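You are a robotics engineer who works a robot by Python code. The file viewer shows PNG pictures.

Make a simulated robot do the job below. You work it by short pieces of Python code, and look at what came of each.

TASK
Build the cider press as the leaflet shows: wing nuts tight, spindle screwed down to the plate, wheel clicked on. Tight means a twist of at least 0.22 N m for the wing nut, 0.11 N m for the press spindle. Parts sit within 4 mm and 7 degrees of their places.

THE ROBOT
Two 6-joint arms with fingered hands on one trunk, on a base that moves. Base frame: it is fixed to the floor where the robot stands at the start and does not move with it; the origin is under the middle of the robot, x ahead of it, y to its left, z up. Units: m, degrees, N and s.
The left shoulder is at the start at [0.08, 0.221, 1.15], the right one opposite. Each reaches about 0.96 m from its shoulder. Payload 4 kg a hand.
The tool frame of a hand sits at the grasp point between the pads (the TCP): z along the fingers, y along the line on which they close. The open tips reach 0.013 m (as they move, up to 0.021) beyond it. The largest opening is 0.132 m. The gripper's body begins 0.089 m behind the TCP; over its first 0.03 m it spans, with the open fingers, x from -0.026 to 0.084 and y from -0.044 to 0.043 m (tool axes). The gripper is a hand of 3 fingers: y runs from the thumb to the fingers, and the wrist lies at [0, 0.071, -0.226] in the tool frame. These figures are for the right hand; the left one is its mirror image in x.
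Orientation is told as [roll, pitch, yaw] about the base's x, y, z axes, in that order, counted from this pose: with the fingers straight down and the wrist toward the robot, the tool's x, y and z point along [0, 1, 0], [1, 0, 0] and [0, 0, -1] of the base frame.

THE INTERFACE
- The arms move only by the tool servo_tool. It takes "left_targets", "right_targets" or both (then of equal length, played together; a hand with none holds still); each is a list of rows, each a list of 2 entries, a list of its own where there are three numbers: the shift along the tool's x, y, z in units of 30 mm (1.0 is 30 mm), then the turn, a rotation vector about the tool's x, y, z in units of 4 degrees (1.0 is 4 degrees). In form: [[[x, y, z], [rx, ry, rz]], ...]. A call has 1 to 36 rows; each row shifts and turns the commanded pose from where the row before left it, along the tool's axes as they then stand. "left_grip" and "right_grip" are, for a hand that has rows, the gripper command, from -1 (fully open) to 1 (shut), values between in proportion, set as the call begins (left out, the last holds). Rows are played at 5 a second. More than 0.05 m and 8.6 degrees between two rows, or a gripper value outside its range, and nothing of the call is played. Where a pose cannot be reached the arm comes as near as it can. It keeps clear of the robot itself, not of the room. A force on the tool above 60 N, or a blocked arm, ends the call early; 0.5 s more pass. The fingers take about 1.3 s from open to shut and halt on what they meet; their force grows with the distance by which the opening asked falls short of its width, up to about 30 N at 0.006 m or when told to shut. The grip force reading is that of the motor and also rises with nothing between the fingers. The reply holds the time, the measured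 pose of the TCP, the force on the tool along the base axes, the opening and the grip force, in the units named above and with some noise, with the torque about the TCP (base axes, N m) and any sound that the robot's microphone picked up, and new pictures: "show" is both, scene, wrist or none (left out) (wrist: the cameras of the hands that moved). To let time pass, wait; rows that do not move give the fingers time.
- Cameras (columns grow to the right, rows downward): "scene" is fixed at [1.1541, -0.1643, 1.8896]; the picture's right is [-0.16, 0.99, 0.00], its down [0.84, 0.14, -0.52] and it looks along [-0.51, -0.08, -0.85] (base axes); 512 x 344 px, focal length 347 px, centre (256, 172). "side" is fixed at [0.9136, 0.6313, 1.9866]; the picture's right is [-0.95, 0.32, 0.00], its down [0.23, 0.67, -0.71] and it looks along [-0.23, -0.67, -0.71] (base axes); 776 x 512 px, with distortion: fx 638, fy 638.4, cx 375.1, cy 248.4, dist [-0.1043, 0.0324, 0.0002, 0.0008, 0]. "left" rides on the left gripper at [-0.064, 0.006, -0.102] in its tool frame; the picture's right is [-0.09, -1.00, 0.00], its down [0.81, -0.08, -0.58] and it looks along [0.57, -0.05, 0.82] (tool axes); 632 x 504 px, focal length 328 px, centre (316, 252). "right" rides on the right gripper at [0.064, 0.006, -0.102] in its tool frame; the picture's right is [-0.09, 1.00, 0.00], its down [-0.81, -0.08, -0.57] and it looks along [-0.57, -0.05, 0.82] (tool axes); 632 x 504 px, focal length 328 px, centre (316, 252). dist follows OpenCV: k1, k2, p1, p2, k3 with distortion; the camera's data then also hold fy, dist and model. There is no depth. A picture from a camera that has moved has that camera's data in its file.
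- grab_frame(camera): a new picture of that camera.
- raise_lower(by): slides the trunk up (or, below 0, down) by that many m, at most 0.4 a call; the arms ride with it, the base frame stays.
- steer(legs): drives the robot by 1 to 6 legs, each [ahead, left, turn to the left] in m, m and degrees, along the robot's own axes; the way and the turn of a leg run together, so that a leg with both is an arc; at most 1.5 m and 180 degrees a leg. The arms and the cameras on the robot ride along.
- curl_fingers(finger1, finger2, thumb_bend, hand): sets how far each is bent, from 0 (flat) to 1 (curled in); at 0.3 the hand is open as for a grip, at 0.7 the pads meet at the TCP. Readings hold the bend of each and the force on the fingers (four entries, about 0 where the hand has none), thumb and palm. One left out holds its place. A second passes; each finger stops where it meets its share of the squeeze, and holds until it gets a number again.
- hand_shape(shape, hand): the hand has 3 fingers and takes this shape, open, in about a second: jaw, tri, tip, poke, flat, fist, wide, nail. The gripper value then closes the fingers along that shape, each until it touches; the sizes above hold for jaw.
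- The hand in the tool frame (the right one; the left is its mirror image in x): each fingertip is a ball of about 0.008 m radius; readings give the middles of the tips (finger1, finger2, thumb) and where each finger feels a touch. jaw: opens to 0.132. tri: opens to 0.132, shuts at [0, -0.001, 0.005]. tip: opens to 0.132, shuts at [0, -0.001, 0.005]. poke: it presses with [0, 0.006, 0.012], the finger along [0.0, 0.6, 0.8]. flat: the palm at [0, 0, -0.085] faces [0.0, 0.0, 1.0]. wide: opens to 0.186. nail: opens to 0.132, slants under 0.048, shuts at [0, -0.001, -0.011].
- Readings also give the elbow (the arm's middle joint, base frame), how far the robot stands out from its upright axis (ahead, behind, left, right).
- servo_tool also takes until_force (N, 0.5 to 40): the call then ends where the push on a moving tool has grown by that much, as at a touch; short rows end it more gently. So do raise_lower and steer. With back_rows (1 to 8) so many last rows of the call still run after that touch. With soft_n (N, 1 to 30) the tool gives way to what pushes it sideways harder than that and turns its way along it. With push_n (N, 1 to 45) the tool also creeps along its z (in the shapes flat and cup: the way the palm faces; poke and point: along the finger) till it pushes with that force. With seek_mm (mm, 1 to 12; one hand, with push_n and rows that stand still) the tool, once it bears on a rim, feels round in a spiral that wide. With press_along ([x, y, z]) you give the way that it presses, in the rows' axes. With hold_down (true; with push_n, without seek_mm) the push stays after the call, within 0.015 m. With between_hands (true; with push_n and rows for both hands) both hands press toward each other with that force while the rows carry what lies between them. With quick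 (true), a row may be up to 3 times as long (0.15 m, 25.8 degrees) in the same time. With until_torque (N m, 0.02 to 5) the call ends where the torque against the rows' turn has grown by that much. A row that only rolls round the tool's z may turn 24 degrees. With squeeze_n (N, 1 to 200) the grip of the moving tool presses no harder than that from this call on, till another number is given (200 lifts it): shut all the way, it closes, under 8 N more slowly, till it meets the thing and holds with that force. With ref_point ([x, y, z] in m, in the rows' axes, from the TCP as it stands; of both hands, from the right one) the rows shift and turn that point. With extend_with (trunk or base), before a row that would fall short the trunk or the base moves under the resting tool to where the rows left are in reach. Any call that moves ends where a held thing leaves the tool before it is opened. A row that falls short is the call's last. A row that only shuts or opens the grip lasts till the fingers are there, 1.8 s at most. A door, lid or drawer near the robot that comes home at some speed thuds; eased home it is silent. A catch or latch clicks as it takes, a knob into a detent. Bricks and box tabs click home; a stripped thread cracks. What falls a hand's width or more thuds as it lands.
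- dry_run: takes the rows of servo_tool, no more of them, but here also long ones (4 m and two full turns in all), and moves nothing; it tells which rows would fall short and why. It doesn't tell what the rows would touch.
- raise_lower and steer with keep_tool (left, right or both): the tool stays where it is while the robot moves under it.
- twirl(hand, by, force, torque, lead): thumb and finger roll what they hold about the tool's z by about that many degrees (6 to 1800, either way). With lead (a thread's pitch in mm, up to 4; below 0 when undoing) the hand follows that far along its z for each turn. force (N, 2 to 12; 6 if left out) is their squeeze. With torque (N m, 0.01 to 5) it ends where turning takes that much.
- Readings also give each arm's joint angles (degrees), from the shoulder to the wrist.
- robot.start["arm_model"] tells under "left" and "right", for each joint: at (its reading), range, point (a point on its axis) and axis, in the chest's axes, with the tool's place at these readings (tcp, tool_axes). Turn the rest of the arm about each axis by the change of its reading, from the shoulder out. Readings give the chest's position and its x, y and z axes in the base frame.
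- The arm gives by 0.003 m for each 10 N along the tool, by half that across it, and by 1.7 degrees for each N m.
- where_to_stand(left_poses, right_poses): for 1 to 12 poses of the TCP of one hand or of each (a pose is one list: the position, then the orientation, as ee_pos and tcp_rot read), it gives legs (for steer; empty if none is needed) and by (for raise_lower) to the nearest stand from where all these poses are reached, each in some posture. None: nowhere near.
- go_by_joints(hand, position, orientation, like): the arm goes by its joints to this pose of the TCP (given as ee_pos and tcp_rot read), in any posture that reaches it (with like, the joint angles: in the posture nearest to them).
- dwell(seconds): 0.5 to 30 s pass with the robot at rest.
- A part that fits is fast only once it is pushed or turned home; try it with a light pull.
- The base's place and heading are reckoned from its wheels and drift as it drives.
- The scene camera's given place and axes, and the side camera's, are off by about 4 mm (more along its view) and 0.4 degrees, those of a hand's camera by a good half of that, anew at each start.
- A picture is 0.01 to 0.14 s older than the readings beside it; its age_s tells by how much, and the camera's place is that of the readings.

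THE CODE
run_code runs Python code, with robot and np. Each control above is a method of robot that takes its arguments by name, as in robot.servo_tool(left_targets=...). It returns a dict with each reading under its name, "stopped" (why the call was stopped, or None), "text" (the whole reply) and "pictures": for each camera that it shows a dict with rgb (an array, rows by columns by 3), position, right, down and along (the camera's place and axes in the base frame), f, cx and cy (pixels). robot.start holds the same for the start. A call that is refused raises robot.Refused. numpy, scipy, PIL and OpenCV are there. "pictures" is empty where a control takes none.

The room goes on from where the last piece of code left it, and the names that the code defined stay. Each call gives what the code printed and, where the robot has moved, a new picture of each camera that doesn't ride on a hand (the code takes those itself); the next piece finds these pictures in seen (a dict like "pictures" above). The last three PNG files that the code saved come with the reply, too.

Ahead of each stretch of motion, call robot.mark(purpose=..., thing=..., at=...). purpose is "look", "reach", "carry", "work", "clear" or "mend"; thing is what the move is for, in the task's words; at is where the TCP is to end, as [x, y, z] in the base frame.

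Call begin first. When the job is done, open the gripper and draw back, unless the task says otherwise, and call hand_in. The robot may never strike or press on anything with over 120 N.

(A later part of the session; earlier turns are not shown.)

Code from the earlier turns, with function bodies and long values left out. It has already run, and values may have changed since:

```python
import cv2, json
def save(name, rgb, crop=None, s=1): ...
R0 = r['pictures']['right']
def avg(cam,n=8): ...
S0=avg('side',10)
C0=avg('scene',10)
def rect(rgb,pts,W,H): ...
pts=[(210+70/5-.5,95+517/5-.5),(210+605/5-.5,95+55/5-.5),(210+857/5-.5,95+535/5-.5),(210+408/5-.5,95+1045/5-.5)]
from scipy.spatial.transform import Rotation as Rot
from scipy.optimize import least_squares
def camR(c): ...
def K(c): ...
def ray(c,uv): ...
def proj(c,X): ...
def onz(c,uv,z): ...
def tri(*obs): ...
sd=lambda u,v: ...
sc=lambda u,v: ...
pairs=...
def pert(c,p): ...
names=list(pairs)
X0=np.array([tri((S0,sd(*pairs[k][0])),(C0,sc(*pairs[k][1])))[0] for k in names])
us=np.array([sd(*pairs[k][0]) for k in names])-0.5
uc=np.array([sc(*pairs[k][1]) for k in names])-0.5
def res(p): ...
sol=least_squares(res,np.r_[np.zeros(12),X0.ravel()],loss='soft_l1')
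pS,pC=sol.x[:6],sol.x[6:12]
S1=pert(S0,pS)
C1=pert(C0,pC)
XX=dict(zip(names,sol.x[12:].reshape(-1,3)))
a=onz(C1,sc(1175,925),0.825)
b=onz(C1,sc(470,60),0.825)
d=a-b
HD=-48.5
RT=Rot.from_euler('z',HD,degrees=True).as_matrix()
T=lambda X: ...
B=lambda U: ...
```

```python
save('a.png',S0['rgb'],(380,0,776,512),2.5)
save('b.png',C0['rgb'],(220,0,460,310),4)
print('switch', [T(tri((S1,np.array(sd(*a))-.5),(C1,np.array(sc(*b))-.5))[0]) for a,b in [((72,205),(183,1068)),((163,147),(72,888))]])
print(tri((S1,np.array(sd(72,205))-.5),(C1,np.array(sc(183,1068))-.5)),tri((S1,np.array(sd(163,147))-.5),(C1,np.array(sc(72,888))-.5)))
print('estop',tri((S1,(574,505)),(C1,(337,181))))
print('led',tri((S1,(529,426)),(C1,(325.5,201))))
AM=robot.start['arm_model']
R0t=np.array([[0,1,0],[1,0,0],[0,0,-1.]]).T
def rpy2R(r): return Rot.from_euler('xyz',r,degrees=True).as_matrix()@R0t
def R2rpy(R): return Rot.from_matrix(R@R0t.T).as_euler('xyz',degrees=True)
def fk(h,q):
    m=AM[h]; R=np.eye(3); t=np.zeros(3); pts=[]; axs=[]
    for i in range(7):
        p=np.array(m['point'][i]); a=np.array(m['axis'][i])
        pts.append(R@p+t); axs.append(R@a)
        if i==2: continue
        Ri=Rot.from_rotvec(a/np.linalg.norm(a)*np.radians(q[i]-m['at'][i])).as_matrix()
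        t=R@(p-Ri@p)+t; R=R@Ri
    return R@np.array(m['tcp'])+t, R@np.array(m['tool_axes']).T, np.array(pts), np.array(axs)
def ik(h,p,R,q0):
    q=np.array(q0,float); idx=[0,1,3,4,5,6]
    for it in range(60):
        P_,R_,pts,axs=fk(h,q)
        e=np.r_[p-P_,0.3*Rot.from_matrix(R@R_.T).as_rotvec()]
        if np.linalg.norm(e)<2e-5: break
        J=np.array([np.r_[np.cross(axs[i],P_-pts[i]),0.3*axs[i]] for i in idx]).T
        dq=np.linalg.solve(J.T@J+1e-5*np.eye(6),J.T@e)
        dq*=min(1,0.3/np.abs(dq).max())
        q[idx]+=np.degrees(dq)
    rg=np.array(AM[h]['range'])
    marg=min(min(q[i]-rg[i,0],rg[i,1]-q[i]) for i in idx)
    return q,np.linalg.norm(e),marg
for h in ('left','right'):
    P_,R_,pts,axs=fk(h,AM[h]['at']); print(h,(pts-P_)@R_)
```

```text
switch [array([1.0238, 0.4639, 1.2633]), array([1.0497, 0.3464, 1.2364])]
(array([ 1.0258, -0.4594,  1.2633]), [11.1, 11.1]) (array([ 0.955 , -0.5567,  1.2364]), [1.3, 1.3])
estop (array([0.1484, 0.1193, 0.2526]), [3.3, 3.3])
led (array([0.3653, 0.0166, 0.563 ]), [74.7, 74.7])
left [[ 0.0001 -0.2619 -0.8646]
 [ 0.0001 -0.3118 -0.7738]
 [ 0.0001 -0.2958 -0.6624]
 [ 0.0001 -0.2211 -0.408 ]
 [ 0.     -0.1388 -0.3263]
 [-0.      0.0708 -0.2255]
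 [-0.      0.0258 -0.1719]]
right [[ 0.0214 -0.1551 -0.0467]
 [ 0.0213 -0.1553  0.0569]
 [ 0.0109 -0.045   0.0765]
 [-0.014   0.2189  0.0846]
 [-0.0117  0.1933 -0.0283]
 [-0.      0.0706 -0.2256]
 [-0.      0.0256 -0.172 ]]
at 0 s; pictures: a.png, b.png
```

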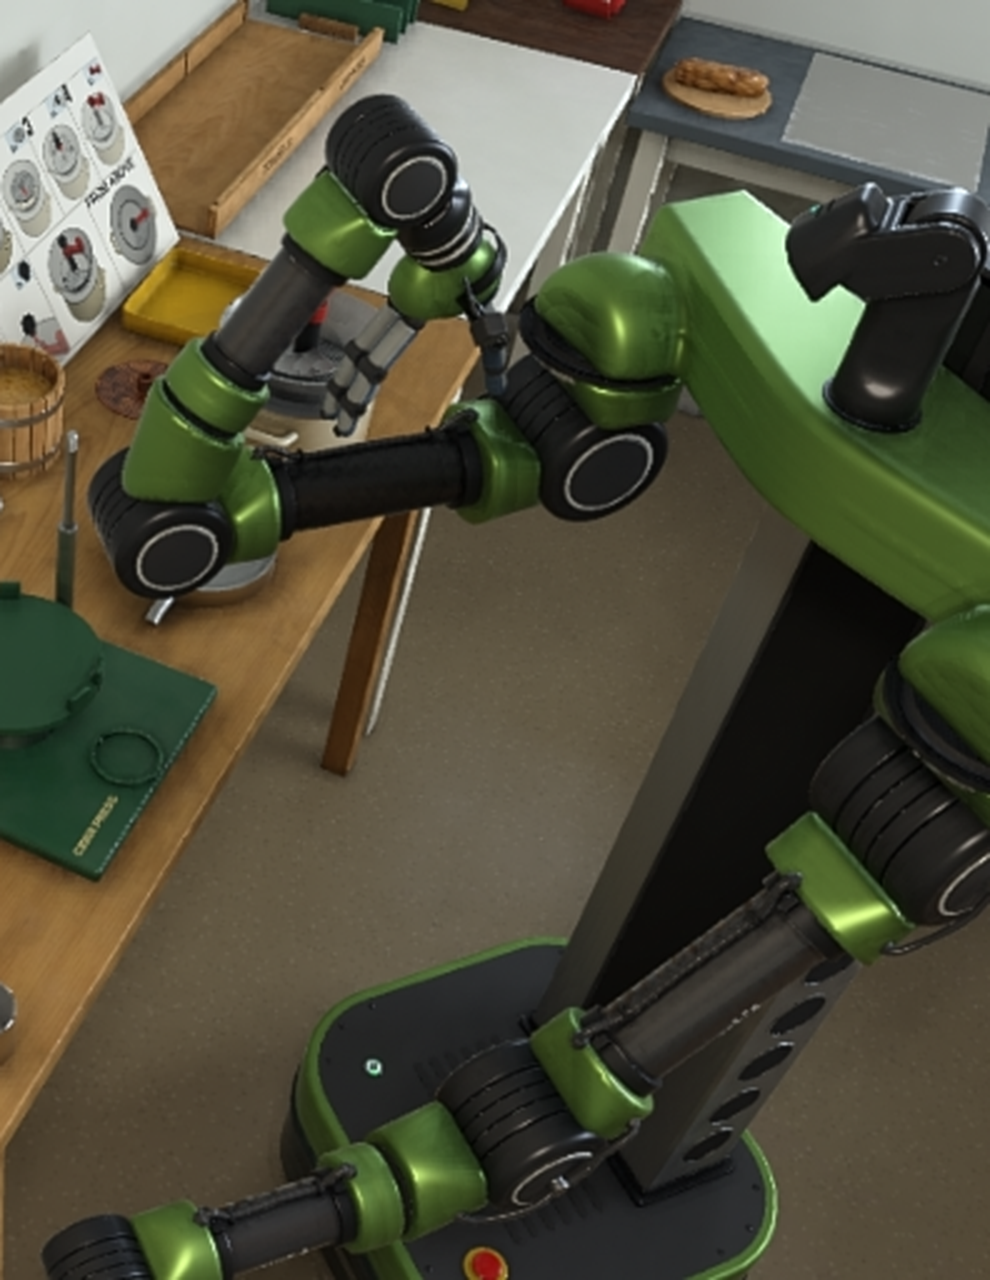

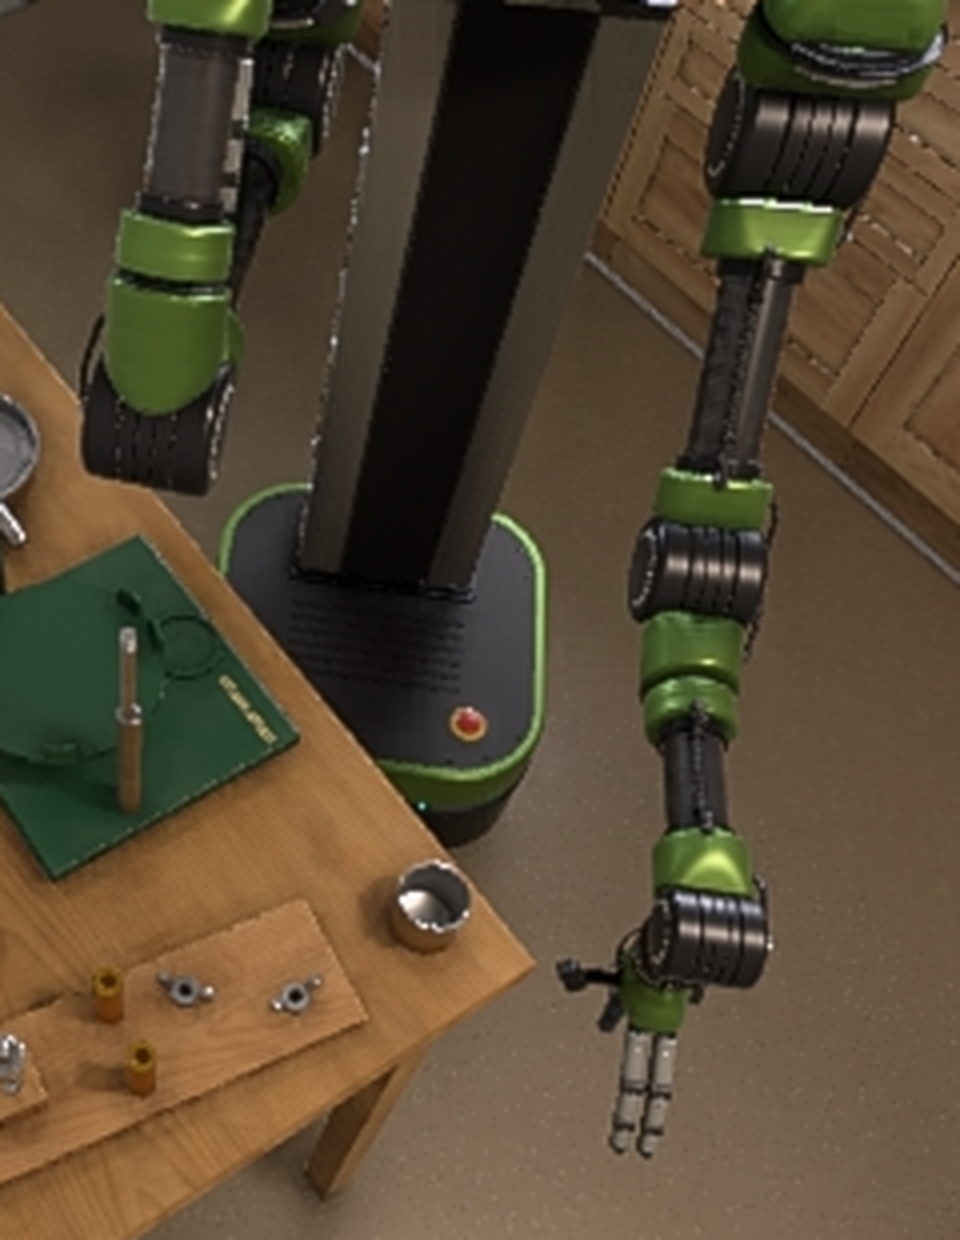

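```python
def spheres(h,q,cp,cR,open_=0.06):
    P_,R_,pts,axs=fk(h,q)
    sh,el,fr,wr=pts[1],pts[3],pts[4],pts[5]
    out=[]
    for t in np.linspace(0,1,9): out.append((sh+(el-sh)*t,0.045,'upper'))
    for s in (-1,1):
        out.append((el+axs[3]*0.022*s,0.056,'elbow')); out.append((wr+axs[5]*0.018*s,0.048,'wrist'))
    for t in np.linspace(0,1,4): out.append((el+(fr-el)*t,0.052,'fore'))
    for t in np.linspace(0,0.9,8): out.append((fr+(wr-fr)*t,0.042,'fore'))
    sx=1 if h=='right' else -1
    loc=[((0,0.04,-0.19),0.036,'flange'),((0,0.02,-0.165),0.038,'flange'),((0,0,-0.135),0.04,'palm'),((0,0.02,-0.11),0.03,'palm'),((0,-0.02,-0.11),0.03,'palm'),((0.066*sx,0.006,-0.108),0.02,'cam'),((0.04*sx,0.006,-0.12),0.016,'cam')]
    o=open_/2+0.008
    for t in np.linspace(0,1,6):
        y=o+(0.033-o)*t+0.012*np.sin(np.pi*t); z=0.005-0.09*t; rr=0.009+0.004*t
        loc+=[((0.012,y,z),rr,'fing'),((-0.012,y,z),rr,'fing'),((0,-y,z),rr,'fing')]
    for p,r,n in loc: out.append((P_+R_@np.array(p),r,n))
    return [(cp+cR@p,r,n) for p,r,n in out]
def overlay(c,sph,s=2):
    im=cv2.resize(np.clip(c['rgb'],0,255).astype(np.uint8),None,fx=s,fy=s,interpolation=cv2.INTER_CUBIC)
    for p,r,n in sph:
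        uv=(proj(c,p)[0]+.5)*s; d=(p-c['position'])@c['along']
        cv2.circle(im,(int(uv[0]),int(uv[1])),int(r/d*c['f']*s),(255,0,255),1)
    return im
st=robot.start
cp=np.array(st['chest position']); cR=np.array(st['chest axes']).T
sph=spheres('left',st['left_joint angles'],cp,cR,0.132)+spheres('right',st['right_joint angles'],cp,cR,0.132)
save('a.png',overlay(S1,sph,2.5),(950,0,1940,1280))
save('b.png',overlay(C1,sph,4),(880,0,1840,1240))
```

```text
at 0 s; pictures: a.png, b.png
```

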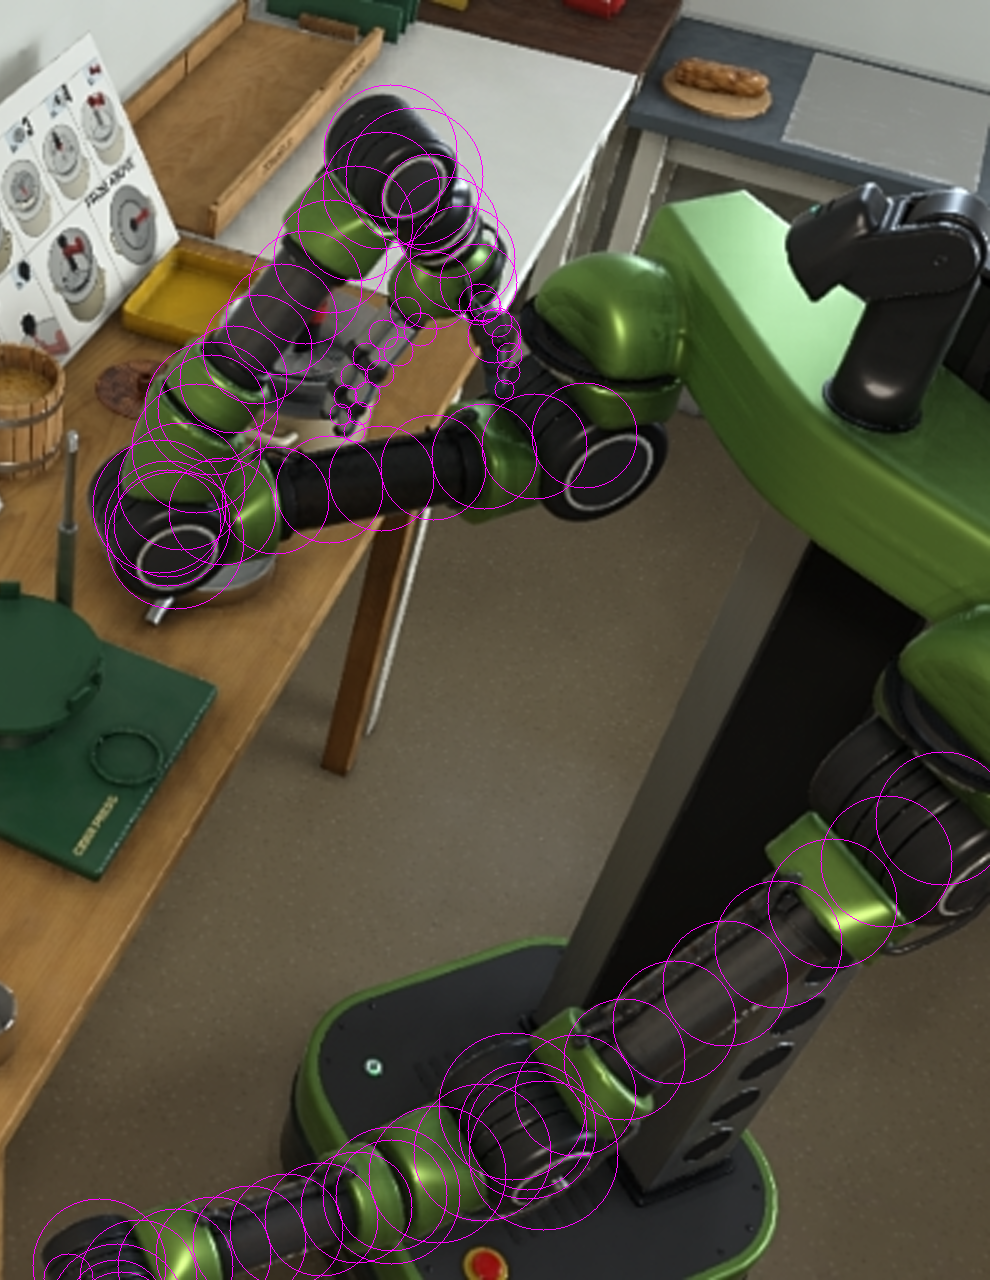

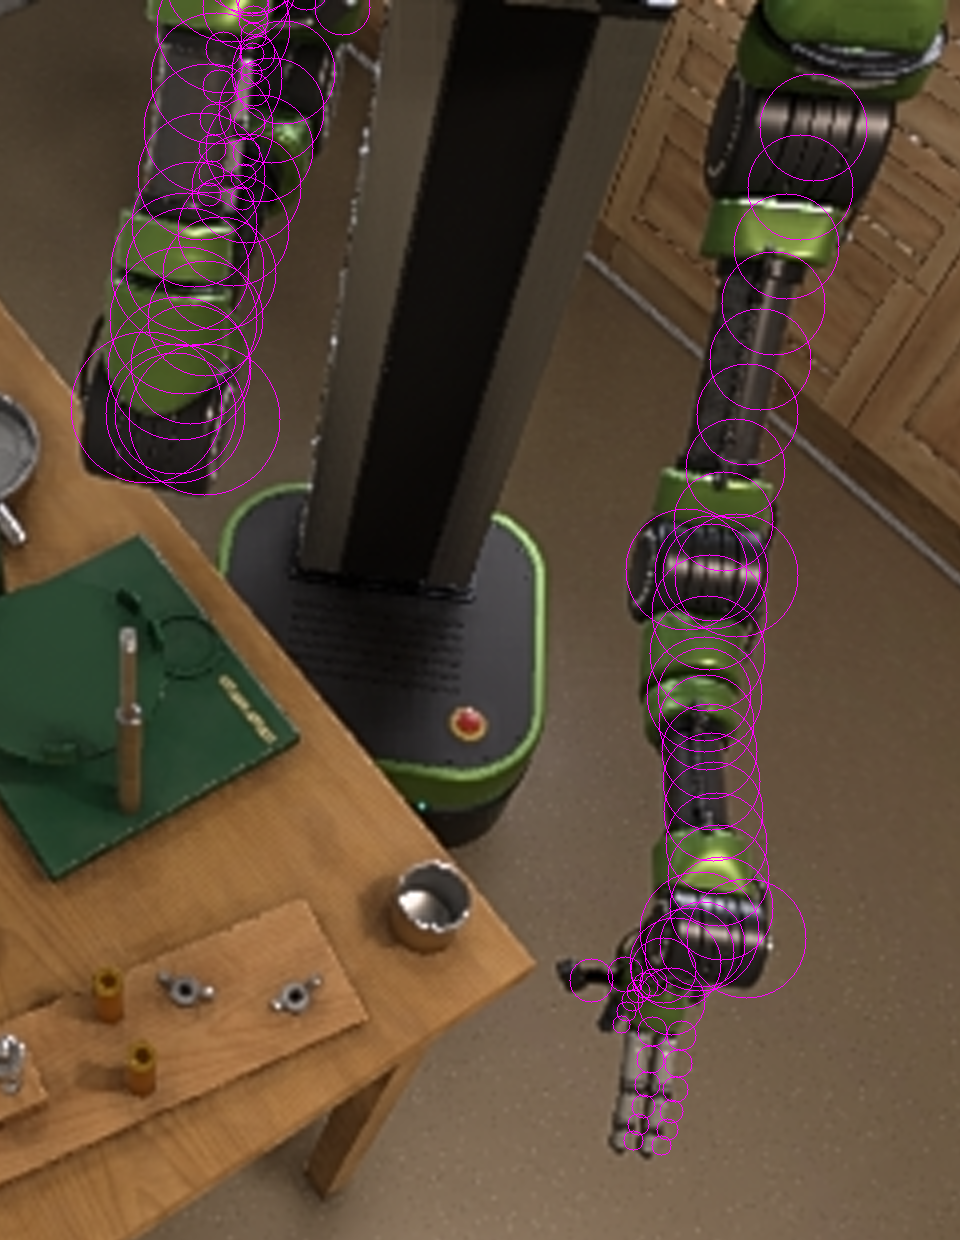

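```python
save('a.png',S0['rgb'],(330,0,560,260),5)
save('b.png',C0['rgb'],(10,0,240,180),5)
print('leaf2 TL',T(tri((S1,(346,69)),(C1,(25,65)))[0]),tri((S1,(346,69)),(C1,(25,65)))[1])
rc=lambda u,v:(150+u/4-.5,180+v/4-.5)
c8=lambda u,v:(90+u/8-.5,20+v/8-.5)
for k,a,b in [('knob',(398,905),(660,125)),('crank',(298,960),(600,55)),('mill rim c',(420,755),(688,247)),('rust',(744,704),(418,582)),('pan',(850,228),(954,735)),('leafBR',(1225,443),None),('basket',(1165,752),(335,790)),('tan',(150,722),(463,235))]:
    if b: X,e=tri((R0,rc(*a)),(C1,c8(*b))); print(k,T(X),e)
    else: print(k,T(onz(R0,rc(*a),0.838)),T(tri((R0,rc(*a)),(S1,np.array(sd(783,366))-.5))[0]),tri((R0,rc(*a)),(S1,np.array(sd(783,366))-.5))[1])
```

```text
leaf2 TL [ 1.0528 -0.3629  1.0765] [40.7, 40.7]
knob [ 0.5563 -0.3659  1.0314] [5.0, 5.0]
crank [ 0.5565 -0.4379  1.0251] [5.0, 5.0]
mill rim c [ 0.5561 -0.3676  0.9615] [3.6, 3.6]
rust [ 0.7408 -0.3452  0.8502] [3.2, 3.2]
pan [ 0.5561 -0.1012  0.8532] [9.5, 9.5]
leafBR [ 0.7785 -0.0568  0.838 ] [ 0.7727 -0.0563  0.85  ] [4.9, 4.9]
basket [ 0.8321 -0.1624  0.9304] [2.4, 2.4]
tan [ 0.5776 -0.7821  0.701 ] [3.1, 3.1]
at 0 s; pictures: a.png, b.png
```

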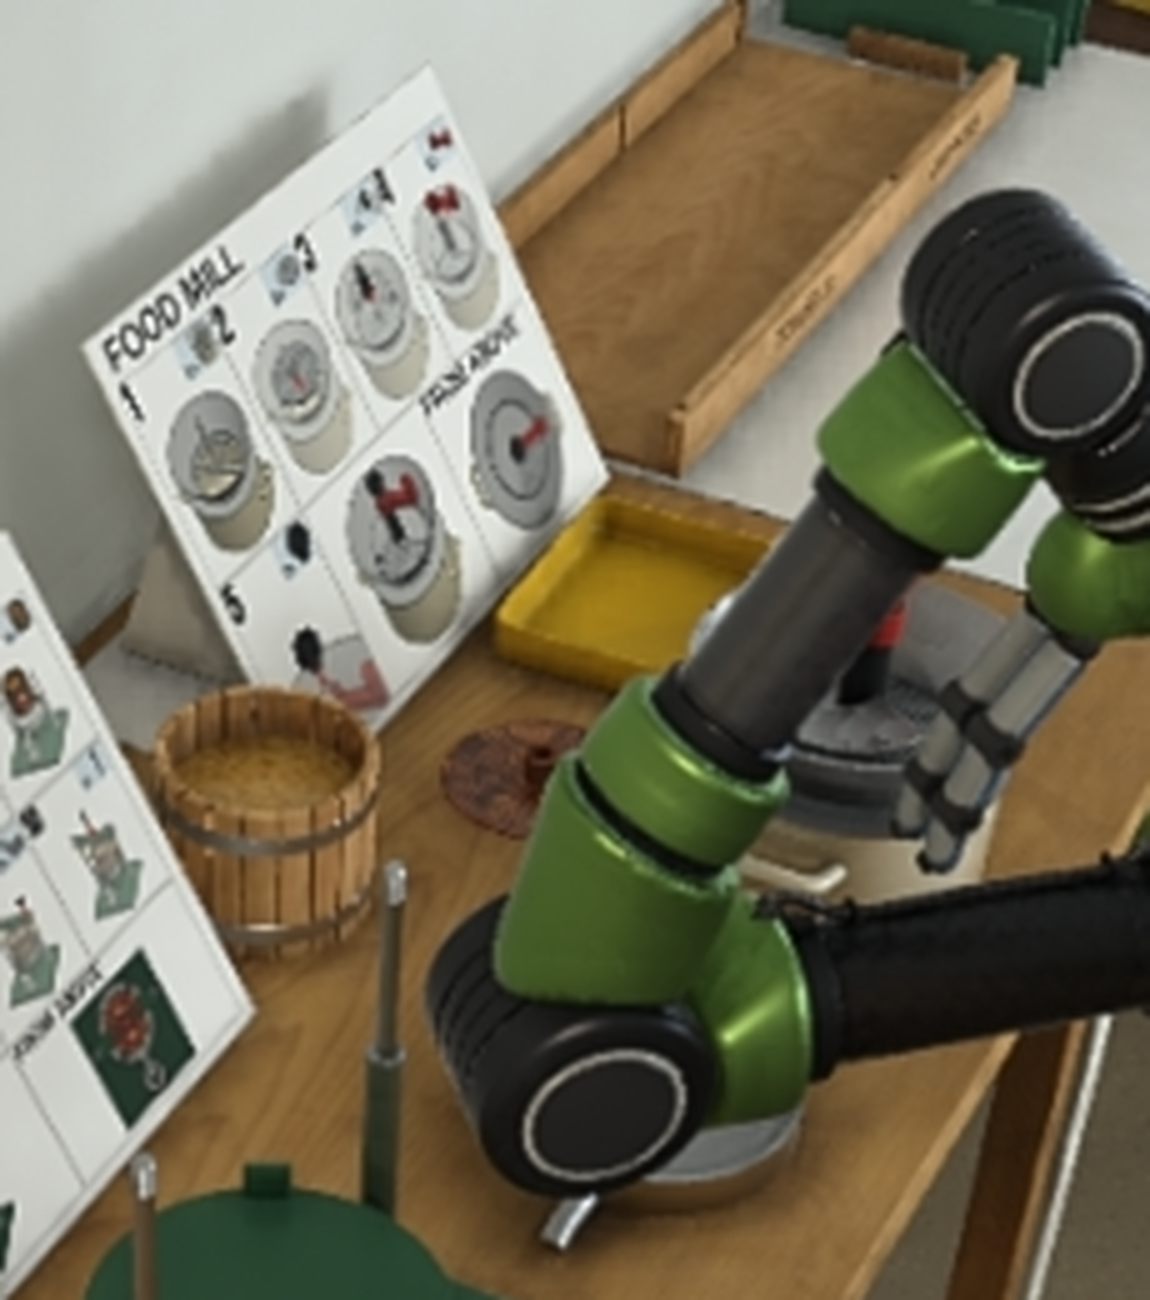

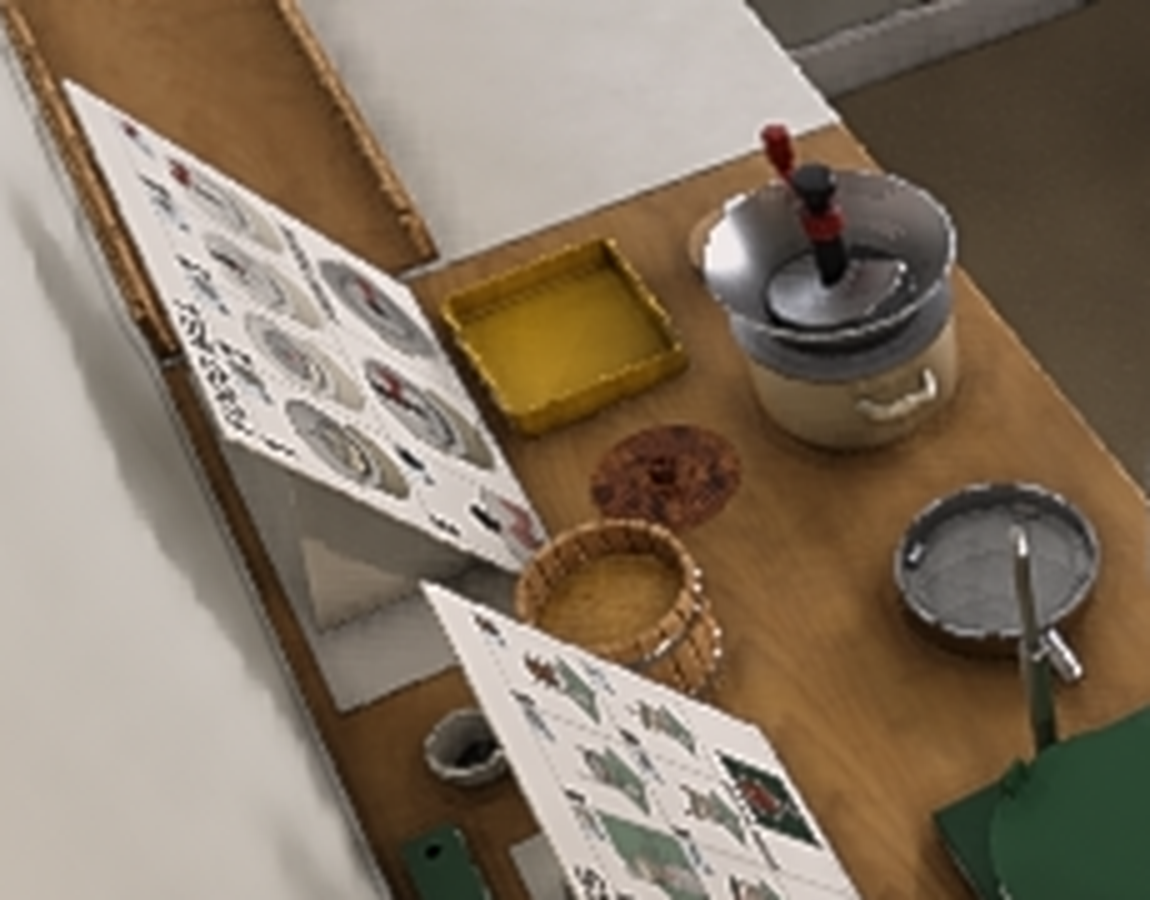

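```python
s5=lambda u,v:(330+u/5-.5,v/5-.5); c5=lambda u,v:(10+u/5-.5,v/5-.5)
for k,a,b in [('TL',(85,345),(222,437)),('TR',(428,65),(65,78)),('BR',(608,478),(405,280))]:
    X,e=tri((S1,s5(*a)),(C1,c5(*b))); print(k,T(X),e)
def sd_box(P,c,hs,R=None):
    q=P-np.array(c)
    if R is not None: q=q@R
    q=np.abs(q)-np.array(hs); return np.linalg.norm(np.maximum(q,0),axis=1)+np.minimum(q.max(1),0)
def sd_cyl(P,c,r,z0,z1):
    q=np.stack([np.linalg.norm(P[:,:2]-np.array(c),axis=1)-r,np.abs(P[:,2]-(z0+z1)/2)-(z1-z0)/2],1)
    return np.linalg.norm(np.maximum(q,0),axis=1)+np.minimum(q.max(1),0)
Rl=Rot.from_euler('y',30,degrees=True).as_matrix()
ENV={'table':lambda P:sd_box(P,(0.735,-0.055,0.78),(0.32,0.645,0.05)),
'wall':lambda P:1.058-P[:,0],
'leaf':lambda P:sd_box(P,(0.858,0.142,0.968),(0.004,0.214,0.151),Rl),
'strut':lambda P:sd_box(P,(0.875,0.142,0.85),(0.06,0.165,0.06),Rl),
'leaf2':lambda P:sd_box(P,(0.925,-0.465,0.958),(0.004,0.20,0.145),Rl),
'mill':lambda P:np.minimum(sd_cyl(P,(0.556,-0.368),0.095,0.83,0.97),np.minimum(sd_cyl(P,(0.556,-0.368),0.02,0.83,1.04),sd_cyl(P,(0.556,-0.438),0.015,0.97,1.035))),
'rods':lambda P:np.minimum(sd_cyl(P,(0.621,0.311),0.009,0.83,1.115),sd_cyl(P,(0.621,0.094),0.009,0.83,1.115)),
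'ped':lambda P:sd_cyl(P,(0.621,0.203),0.085,0.83,0.93),
'basket':lambda P:sd_cyl(P,(0.831,-0.163),0.058,0.83,0.94),
'spindle':lambda P:sd_cyl(P,(0.816,0.465),0.016,0.83,0.965),
}
def clear(sph,skip=(),skipparts=()):
    sph=[s for s in sph if s[2] not in skipparts]
    P=np.array([s[0] for s in sph]); r=np.array([s[1] for s in sph]); best=(9,)
    for k,f in ENV.items():
        if k in skip: continue
        d=f(P)-r
        if k=='table': d=d+np.array([0.02 if s[2]=='fing' else 0 for s in sph])
        i=d.argmin()
        if d[i]<best[0]: best=(round(float(d[i]),3),k,sph[i][2])
    return best
def Rt(yaw,tu=0,tv=0):  # table frame: yaw, then tilt about u, then about v
    return Rot.from_euler('y',tv,degrees=True).as_matrix()@Rot.from_euler('x',tu,degrees=True).as_matrix()@Rot.from_euler('z',yaw,degrees=True).as_matrix()@R0t
def solve(h,p,R,cp,cR=np.eye(3),flip=False):
    pc=cR.T@(np.array(p)-cp); Rc=cR.T@R
    # analytic-ish seeds
    best=None
    for q4,q5,q6 in ([(0,-90,0),(-40,-80,90),(40,-80,-90),(20,-60,-150),(-20,-60,150),(40,-80,90),(-40,-80,-90)] if not flip else [(140,80,-90),(-140,80,90),(140,80,90),(-140,80,-90)]):
        q,e,m=ik(h,pc,Rc,[0,40,0,50,q4,q5,q6])
        q=(q+180)%360-180
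        rg=np.array(AM[h]['range']); m=min(min(q[i]-rg[i,0],rg[i,1]-q[i]) for i in (0,1,3,4,5,6))
        if e<1e-3 and ((q[5]<0)!=flip) and q[3]>0: return q,m
    return None,-99
import time
t0=time.time()
for bu,bv,bz in [(0.28,0.05,1.45),(0.28,0.05,1.55),(0.22,0.05,1.4)]:
  cp=np.array([bu,bv,bz]); print('stand',cp)
  for yaw in (0,180):
    for tu in (0,20,35,45,55):
      for tv in ((10,18,26) if yaw==0 else (0,8)):
        R=Rt(yaw,tu,-tv)
        for fl in (False,True):
            q,m=solve('right',(1.013,0.02,0.848),R,cp,flip=fl)
            if q is not None and m>0: print(yaw,tu,tv,fl,q.round(0),round(m),clear(spheres('right',q,cp,np.eye(3),0.05),skip=('basket',),skipparts=('fing',)))
print(time.time()-t0)
```

```text
TL [ 1.0002 -0.2559  1.0981] [1.6, 1.6]
TR [ 0.9973 -0.6713  1.1038] [0.2, 0.2]
BR [ 0.8473 -0.6764  0.8456] [3.8, 3.8]
stand [0.28 0.05 1.45]
180 0 8 False [ -19.   39.    0.   37.  -27.  -32. -144.] 28 (-0.05, 'leaf', 'wrist')
180 0 8 True [-19.  39.   0.  37. 153.  32.  36.] 11 (-0.05, 'leaf', 'wrist')
180 35 8 False [ -6.  37.   0.  33.  56. -25. 155.] 17 (-0.016, 'leaf', 'wrist')
180 35 8 True [  -6.   37.    0.   33. -124.   25.  -25.] 31 (-0.016, 'leaf', 'wrist')
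stand [0.28 0.05 1.55]
stand [0.22 0.05 1.4 ]
180 20 8 True [ -10.   51.    0.   19. -159.   21.    1.] 5 (-0.048, 'leaf', 'wrist')
38.33633303642273
at 0 s; pictures: none, as the robot has not moved
```

```python
print('column foot',onz(C1,(220+300/4,572/4),0.245),onz(C1,(220+470/4,595/4),0.245),'base front',onz(C1,(220+440/4,785/4),0.245),onz(C1,(220+545/4,650/4),0.245))
def Rx(a): c,s=np.cos(a),np.sin(a); return np.array([[1,0,0],[0,c,-s],[0,s,c]])
def Ry(a): c,s=np.cos(a),np.sin(a); return np.array([[c,0,s],[0,1,0],[-s,0,c]])
def Rz(a): c,s=np.cos(a),np.sin(a); return np.array([[c,-s,0],[s,c,0],[0,0,1]])
rad=np.radians; deg=np.degrees
L1,L2=0.3769,0.3442; WT=np.array([0,0.0707,-0.2255])
# forearm frame F: x along forearm. hand frame Hf = F Rx(-q4*s) Ry(-q5) Rx(-q6*s)
def Fq(h,q):
    s=1 if h=='left' else -1
    F=Rz(rad(q[0])*s)@Ry(rad(90-(q[1]+q[3]+0.2)))
    return F,s
def sgn(h):
    P_,R_,pts,axs=fk(h,[0,40,0,50,0,-0,0]); return axs
print(sgn('left')); print(sgn('right'))
```

```text
column foot [-0.0703 -0.1321  0.245 ] [-0.0698  0.115   0.245 ] base front [0.2478 0.0886 0.245 ] [0.0083 0.2235 0.245 ]
[[-0.0033  0.0002  1.    ]
 [ 0.     -1.      0.0002]
 [ 0.      0.      0.    ]
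 [-0.     -1.      0.0002]
 [-1.      0.     -0.0034]
 [-0.     -1.      0.0002]
 [-1.      0.     -0.0033]]
[[ 0.0033 -0.0002 -1.    ]
 [-0.0001 -1.      0.0001]
 [ 0.      0.      0.    ]
 [-0.0001 -1.      0.0001]
 [ 1.     -0.0001  0.0034]
 [-0.0001 -1.     -0.    ]
 [ 1.     -0.0001  0.0033]]
at 0 s; pictures: none, as the robot has not moved
```

```python
HT={}
for h in ('left','right'):
    q=AM[h]['at']; F,s=Fq(h,q); Hf=F@Rx(-s*rad(q[4]))@Ry(-rad(q[5]))@Rx(-s*rad(q[6]))
    M=Hf.T@np.array(AM[h]['tool_axes']).T; U,_,V=np.linalg.svd(M); HT[h]=U@V
RG=np.array(AM['left']['range'])
def aik(h,p,R,cp,cR=np.eye(3),flip=False):
    s=1 if h=='left' else -1
    pc=cR.T@(np.array(p)-cp); Rc=cR.T@R
    W=pc+Rc@WT; S=np.array([0.076,0.221*s,0.0]); d=W-S
    phi=np.arctan2(d[1],d[0]); r=np.hypot(d[0],d[1]); D=np.linalg.norm(d)
    c=(D*D-L1*L1-L2*L2)/(2*L1*L2)
    if abs(c)>1: return None
    e=np.arccos(c); a=np.arctan2(r,-d[2])-np.arctan2(L2*np.sin(e),L1+L2*np.cos(e))
    q=np.zeros(7); q[0]=deg(phi)*s; q[1]=deg(a)-5.96; q[3]=deg(e)+12.1
    F,_=Fq(h,q); M=F.T@Rc@HT[h].T
    b=np.arccos(np.clip(M[0,0],-1,1))*(-1 if flip else 1)   # M=Rx(a)Ry(b)Rx(c)
    sb=np.sign(b) if b else 1
    aa=np.arctan2(M[1,0]*sb,-M[2,0]*sb); cc=np.arctan2(M[0,1]*sb,M[0,2]*sb)
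    q[4]=-s*deg(aa); q[5]=-deg(b); q[6]=-s*deg(cc)
    el=S+Rz(phi)@np.array([L1*np.sin(a),0,-L1*np.cos(a)])
    m=min(min(q[i]-RG[i,0],RG[i,1]-q[i]) for i in (0,1,4,5,6)); m=min(m,147-q[3],q[3]-12)
    fr=el+F@np.array([0.1095,0,-0.038])
    return dict(q=q,m=m,sh=cp+cR@S,el=cp+cR@el,fr=cp+cR@fr,wr=cp+cR@W,ea=cR@F[:,1],wa=cR@(F@Rx(aa))[:,1],p=np.array(p),R=R,h=h)
def sph2(k,open_=0.06):
    sh,el,fr,wr=k['sh'],k['el'],k['fr'],k['wr']; out=[]
    for t in np.linspace(0,1,9): out.append((sh+(el-sh)*t,0.045,'upper'))
    for s in (-1,1):
        out.append((el+k['ea']*0.022*s,0.056,'elbow')); out.append((wr+k['wa']*0.018*s,0.048,'wrist'))
    for t in np.linspace(0,1,4): out.append((el+(fr-el)*t,0.052,'fore'))
    for t in np.linspace(0,0.9,8): out.append((fr+(wr-fr)*t,0.042,'fore'))
    sx=1 if k['h']=='right' else -1
    loc=[((0,0.04,-0.19),0.036,'flange'),((0,0.02,-0.165),0.038,'flange'),((0,0,-0.135),0.04,'palm'),((0,0.018,-0.11),0.028,'palm'),((0,-0.018,-0.11),0.028,'palm'),((0.066*sx,0.006,-0.108),0.02,'cam'),((0.04*sx,0.006,-0.12),0.016,'cam')]
    o=open_/2+0.008
    for t in np.linspace(0,1,6):
        y=o+(0.033-o)*t+0.008*np.sin(np.pi*t); z=0.005-0.09*t; rr=0.009+0.003*t
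        loc+=[((0.012,y,z),rr,'fing'),((-0.012,y,z),rr,'fing'),((0,-y,z),rr,'fing')]
    for p,r,n in loc: out.append((k['p']+k['R']@np.array(p),r,n))
    return out
for h,fl in (('left',False),('right',True)):
    print(aik(h,st[h+'_ee_pos'],rpy2R(st[h+'_tcp_rot']),cp*0+np.array(st['chest position']),np.array(st['chest axes']).T,fl)['q'],st[h+'_joint angles'])
t0=time.time(); out=[]
for bu in (0.33,0.38):
 for bv in (0.0,0.05,0.1):
  for bz in (1.35,1.45,1.55):
   cp=np.array([bu,bv,bz])
   for yaw in (0,180):
    for tu in (0,10,20,30,40,50):
      for tv in ((18,26,34) if yaw==0 else (-5,0,5,10)):
        R=Rt(yaw,tu,-tv)
        for fl in (False,True):
            k=aik('right',(1.013,0.02,0.848),R,cp,flip=fl)
            if k and k['m']>5: out.append((clear(sph2(k,0.05),skip=('basket',),skipparts=('fing',)),bu,bv,bz,yaw,tu,tv,fl,k['q'].round(0),round(k['m'])))
out.sort(key=lambda o:-o[0][0])
for o in out[:40]: print(o)
print(time.time()-t0)
```

```text
[   0.0684   37.6518    0.       54.2245   -0.0321 -103.2788   -0.1764] [0.0, 36.9, 0.0, 56.2, 0.0, -104.3, 0.0]
[  5.2083  79.5339   0.     131.7266   3.5463 108.7262  -2.8499] [5.4, 80.1, 0.0, 132.0, 3.6, 108.1, -3.0]
((0.019, 'strut', 'palm'), 0.33, 0.0, 1.35, 0, 50, 34, False, array([ -7.,  36.,   0.,  51.,  38., -98., -23.]), 17)
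((0.019, 'strut', 'palm'), 0.33, 0.0, 1.35, 0, 50, 34, True, array([  -7.,   36.,    0.,   51., -142.,   98.,  157.]), 15)
((0.019, 'strut', 'palm'), 0.33, 0.05, 1.35, 0, 50, 34, False, array([  -2.,   35.,    0.,   52.,   37., -101.,  -27.]), 14)
((0.019, 'strut', 'palm'), 0.33, 0.05, 1.35, 0, 50, 34, True, array([  -2.,   35.,    0.,   52., -143.,  101.,  153.]), 14)
((0.019, 'strut', 'palm'), 0.38, 0.1, 1.35, 0, 50, 34, False, array([   3.,   25.,    0.,   69.,   37., -110.,  -27.]), 5)
((0.019, 'strut', 'palm'), 0.38, 0.1, 1.35, 0, 50, 34, True, array([   3.,   25.,    0.,   69., -143.,  110.,  153.]), 5)
((0.018, 'wall', 'wrist'), 0.33, 0.1, 1.35, 0, 50, 34, False, array([   3.,   35.,    0.,   52.,   36., -104.,  -31.]), 11)
((0.018, 'wall', 'wrist'), 0.33, 0.1, 1.35, 0, 50, 34, True, array([   3.,   35.,    0.,   52., -144.,  104.,  149.]), 11)
((0.018, 'wall', 'wrist'), 0.38, 0.0, 1.45, 0, 50, 34, False, array([ -7.,  31.,   0.,  42.,  38., -87., -31.]), 28)
((0.018, 'wall', 'wrist'), 0.38, 0.0, 1.45, 0, 50, 34, True, array([  -7.,   31.,    0.,   42., -142.,   87.,  149.]), 22)
((0.018, 'wall', 'wrist'), 0.38, 0.05, 1.35, 0, 50, 34, False, array([  -2.,   25.,    0.,   69.,   38., -106.,  -23.]), 9)
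((0.018, 'wall', 'wrist'), 0.38, 0.05, 1.35, 0, 50, 34, True, array([  -2.,   25.,    0.,   69., -142.,  106.,  157.]), 9)
((0.017, 'wall', 'wrist'), 0.38, 0.0, 1.35, 0, 50, 34, False, array([  -7.,   25.,    0.,   68.,   39., -103.,  -19.]), 12)
((0.017, 'wall', 'wrist'), 0.38, 0.0, 1.35, 0, 50, 34, True, array([  -7.,   25.,    0.,   68., -141.,  103.,  161.]), 11)
((0.017, 'wall', 'wrist'), 0.38, 0.05, 1.45, 0, 50, 34, False, array([ -2.,  29.,   0.,  44.,  37., -90., -35.]), 25)
((0.017, 'wall', 'wrist'), 0.38, 0.05, 1.45, 0, 50, 34, True, array([  -2.,   29.,    0.,   44., -143.,   90.,  145.]), 21)
((0.016, 'wall', 'wrist'), 0.38, 0.1, 1.45, 0, 50, 34, False, array([  3.,  30.,   0.,  43.,  35., -93., -39.]), 22)
((0.016, 'wall', 'wrist'), 0.38, 0.1, 1.45, 0, 50, 34, True, array([   3.,   30.,    0.,   43., -145.,   93.,  141.]), 19)
((0.012, 'wall', 'palm'), 0.33, 0.0, 1.35, 180, 50, 10, True, array([  -8.,   22.,    0.,   68., -128.,   38.,   -4.]), 36)
((0.012, 'wall', 'palm'), 0.33, 0.0, 1.45, 180, 50, 10, False, array([ -8.,  28.,   0.,  40.,  83., -29., 140.]), 28)
((0.012, 'wall', 'palm'), 0.33, 0.0, 1.45, 180, 50, 10, True, array([ -8.,  28.,   0.,  40., -97.,  29., -40.]), 28)
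((0.012, 'wall', 'palm'), 0.33, 0.05, 1.35, 180, 50, 10, True, array([  -2.,   21.,    0.,   69., -124.,   43.,   -9.]), 40)
((0.012, 'wall', 'palm'), 0.33, 0.05, 1.45, 180, 50, 10, False, array([ -2.,  27.,   0.,  42.,  81., -35., 140.]), 30)
((0.012, 'wall', 'palm'), 0.33, 0.05, 1.45, 180, 50, 10, True, array([ -2.,  27.,   0.,  42., -99.,  35., -40.]), 30)
((0.012, 'wall', 'palm'), 0.33, 0.1, 1.35, 180, 50, 10, False, array([  4.,  21.,   0.,  69.,  59., -47., 167.]), 5)
((0.012, 'wall', 'palm'), 0.33, 0.1, 1.35, 180, 50, 10, True, array([   4.,   21.,    0.,   69., -121.,   47.,  -13.]), 43)
((0.012, 'wall', 'palm'), 0.33, 0.1, 1.45, 180, 50, 10, False, array([  4.,  27.,   0.,  42.,  80., -40., 138.]), 30)
((0.012, 'wall', 'palm'), 0.33, 0.1, 1.45, 180, 50, 10, True, array([   4.,   27.,    0.,   42., -100.,   40.,  -42.]), 30)
((0.012, 'wall', 'palm'), 0.38, 0.0, 1.45, 180, 50, 10, False, array([ -8.,  17.,   0.,  58.,  72., -30., 153.]), 19)
((0.012, 'wall', 'palm'), 0.38, 0.0, 1.45, 180, 50, 10, True, array([  -8.,   17.,    0.,   58., -108.,   30.,  -27.]), 46)
((0.012, 'wall', 'palm'), 0.38, 0.05, 1.35, 180, 50, 10, True, array([  -2.,   12.,    0.,   81., -127.,   45.,   -4.]), 37)
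((0.012, 'wall', 'palm'), 0.38, 0.05, 1.45, 180, 50, 10, False, array([ -2.,  16.,   0.,  59.,  72., -36., 150.]), 22)
((0.012, 'wall', 'palm'), 0.38, 0.05, 1.45, 180, 50, 10, True, array([  -2.,   16.,    0.,   59., -108.,   36.,  -30.]), 47)
((0.012, 'wall', 'palm'), 0.38, 0.1, 1.35, 180, 50, 10, True, array([   4.,   13.,    0.,   81., -123.,   50.,   -9.]), 41)
((0.012, 'wall', 'palm'), 0.38, 0.1, 1.45, 180, 50, 10, False, array([  4.,  16.,   0.,  59.,  73., -42., 147.]), 25)
((0.012, 'wall', 'palm'), 0.38, 0.1, 1.45, 180, 50, 10, True, array([   4.,   16.,    0.,   59., -107.,   42.,  -33.]), 47)
((0.011, 'strut', 'palm'), 0.33, 0.0, 1.35, 0, 40, 34, False, array([-10.,  32.,   0.,  60.,  32., -99., -12.]), 16)
((0.011, 'strut', 'palm'), 0.33, 0.0, 1.45, 0, 40, 34, False, array([-10.,  40.,   0.,  29.,  32., -79., -24.]), 17)
((0.011, 'strut', 'palm'), 0.33, 0.0, 1.45, 0, 40, 34, True, array([ -10.,   40.,    0.,   29., -148.,   79.,  156.]), 16)
((0.011, 'strut', 'palm'), 0.33, 0.05, 1.35, 0, 40, 34, False, array([  -5.,   31.,    0.,   62.,   31., -102.,  -16.]), 13)
0.7693464756011963
at 0 s; pictures: none, as the robot has not moved
```

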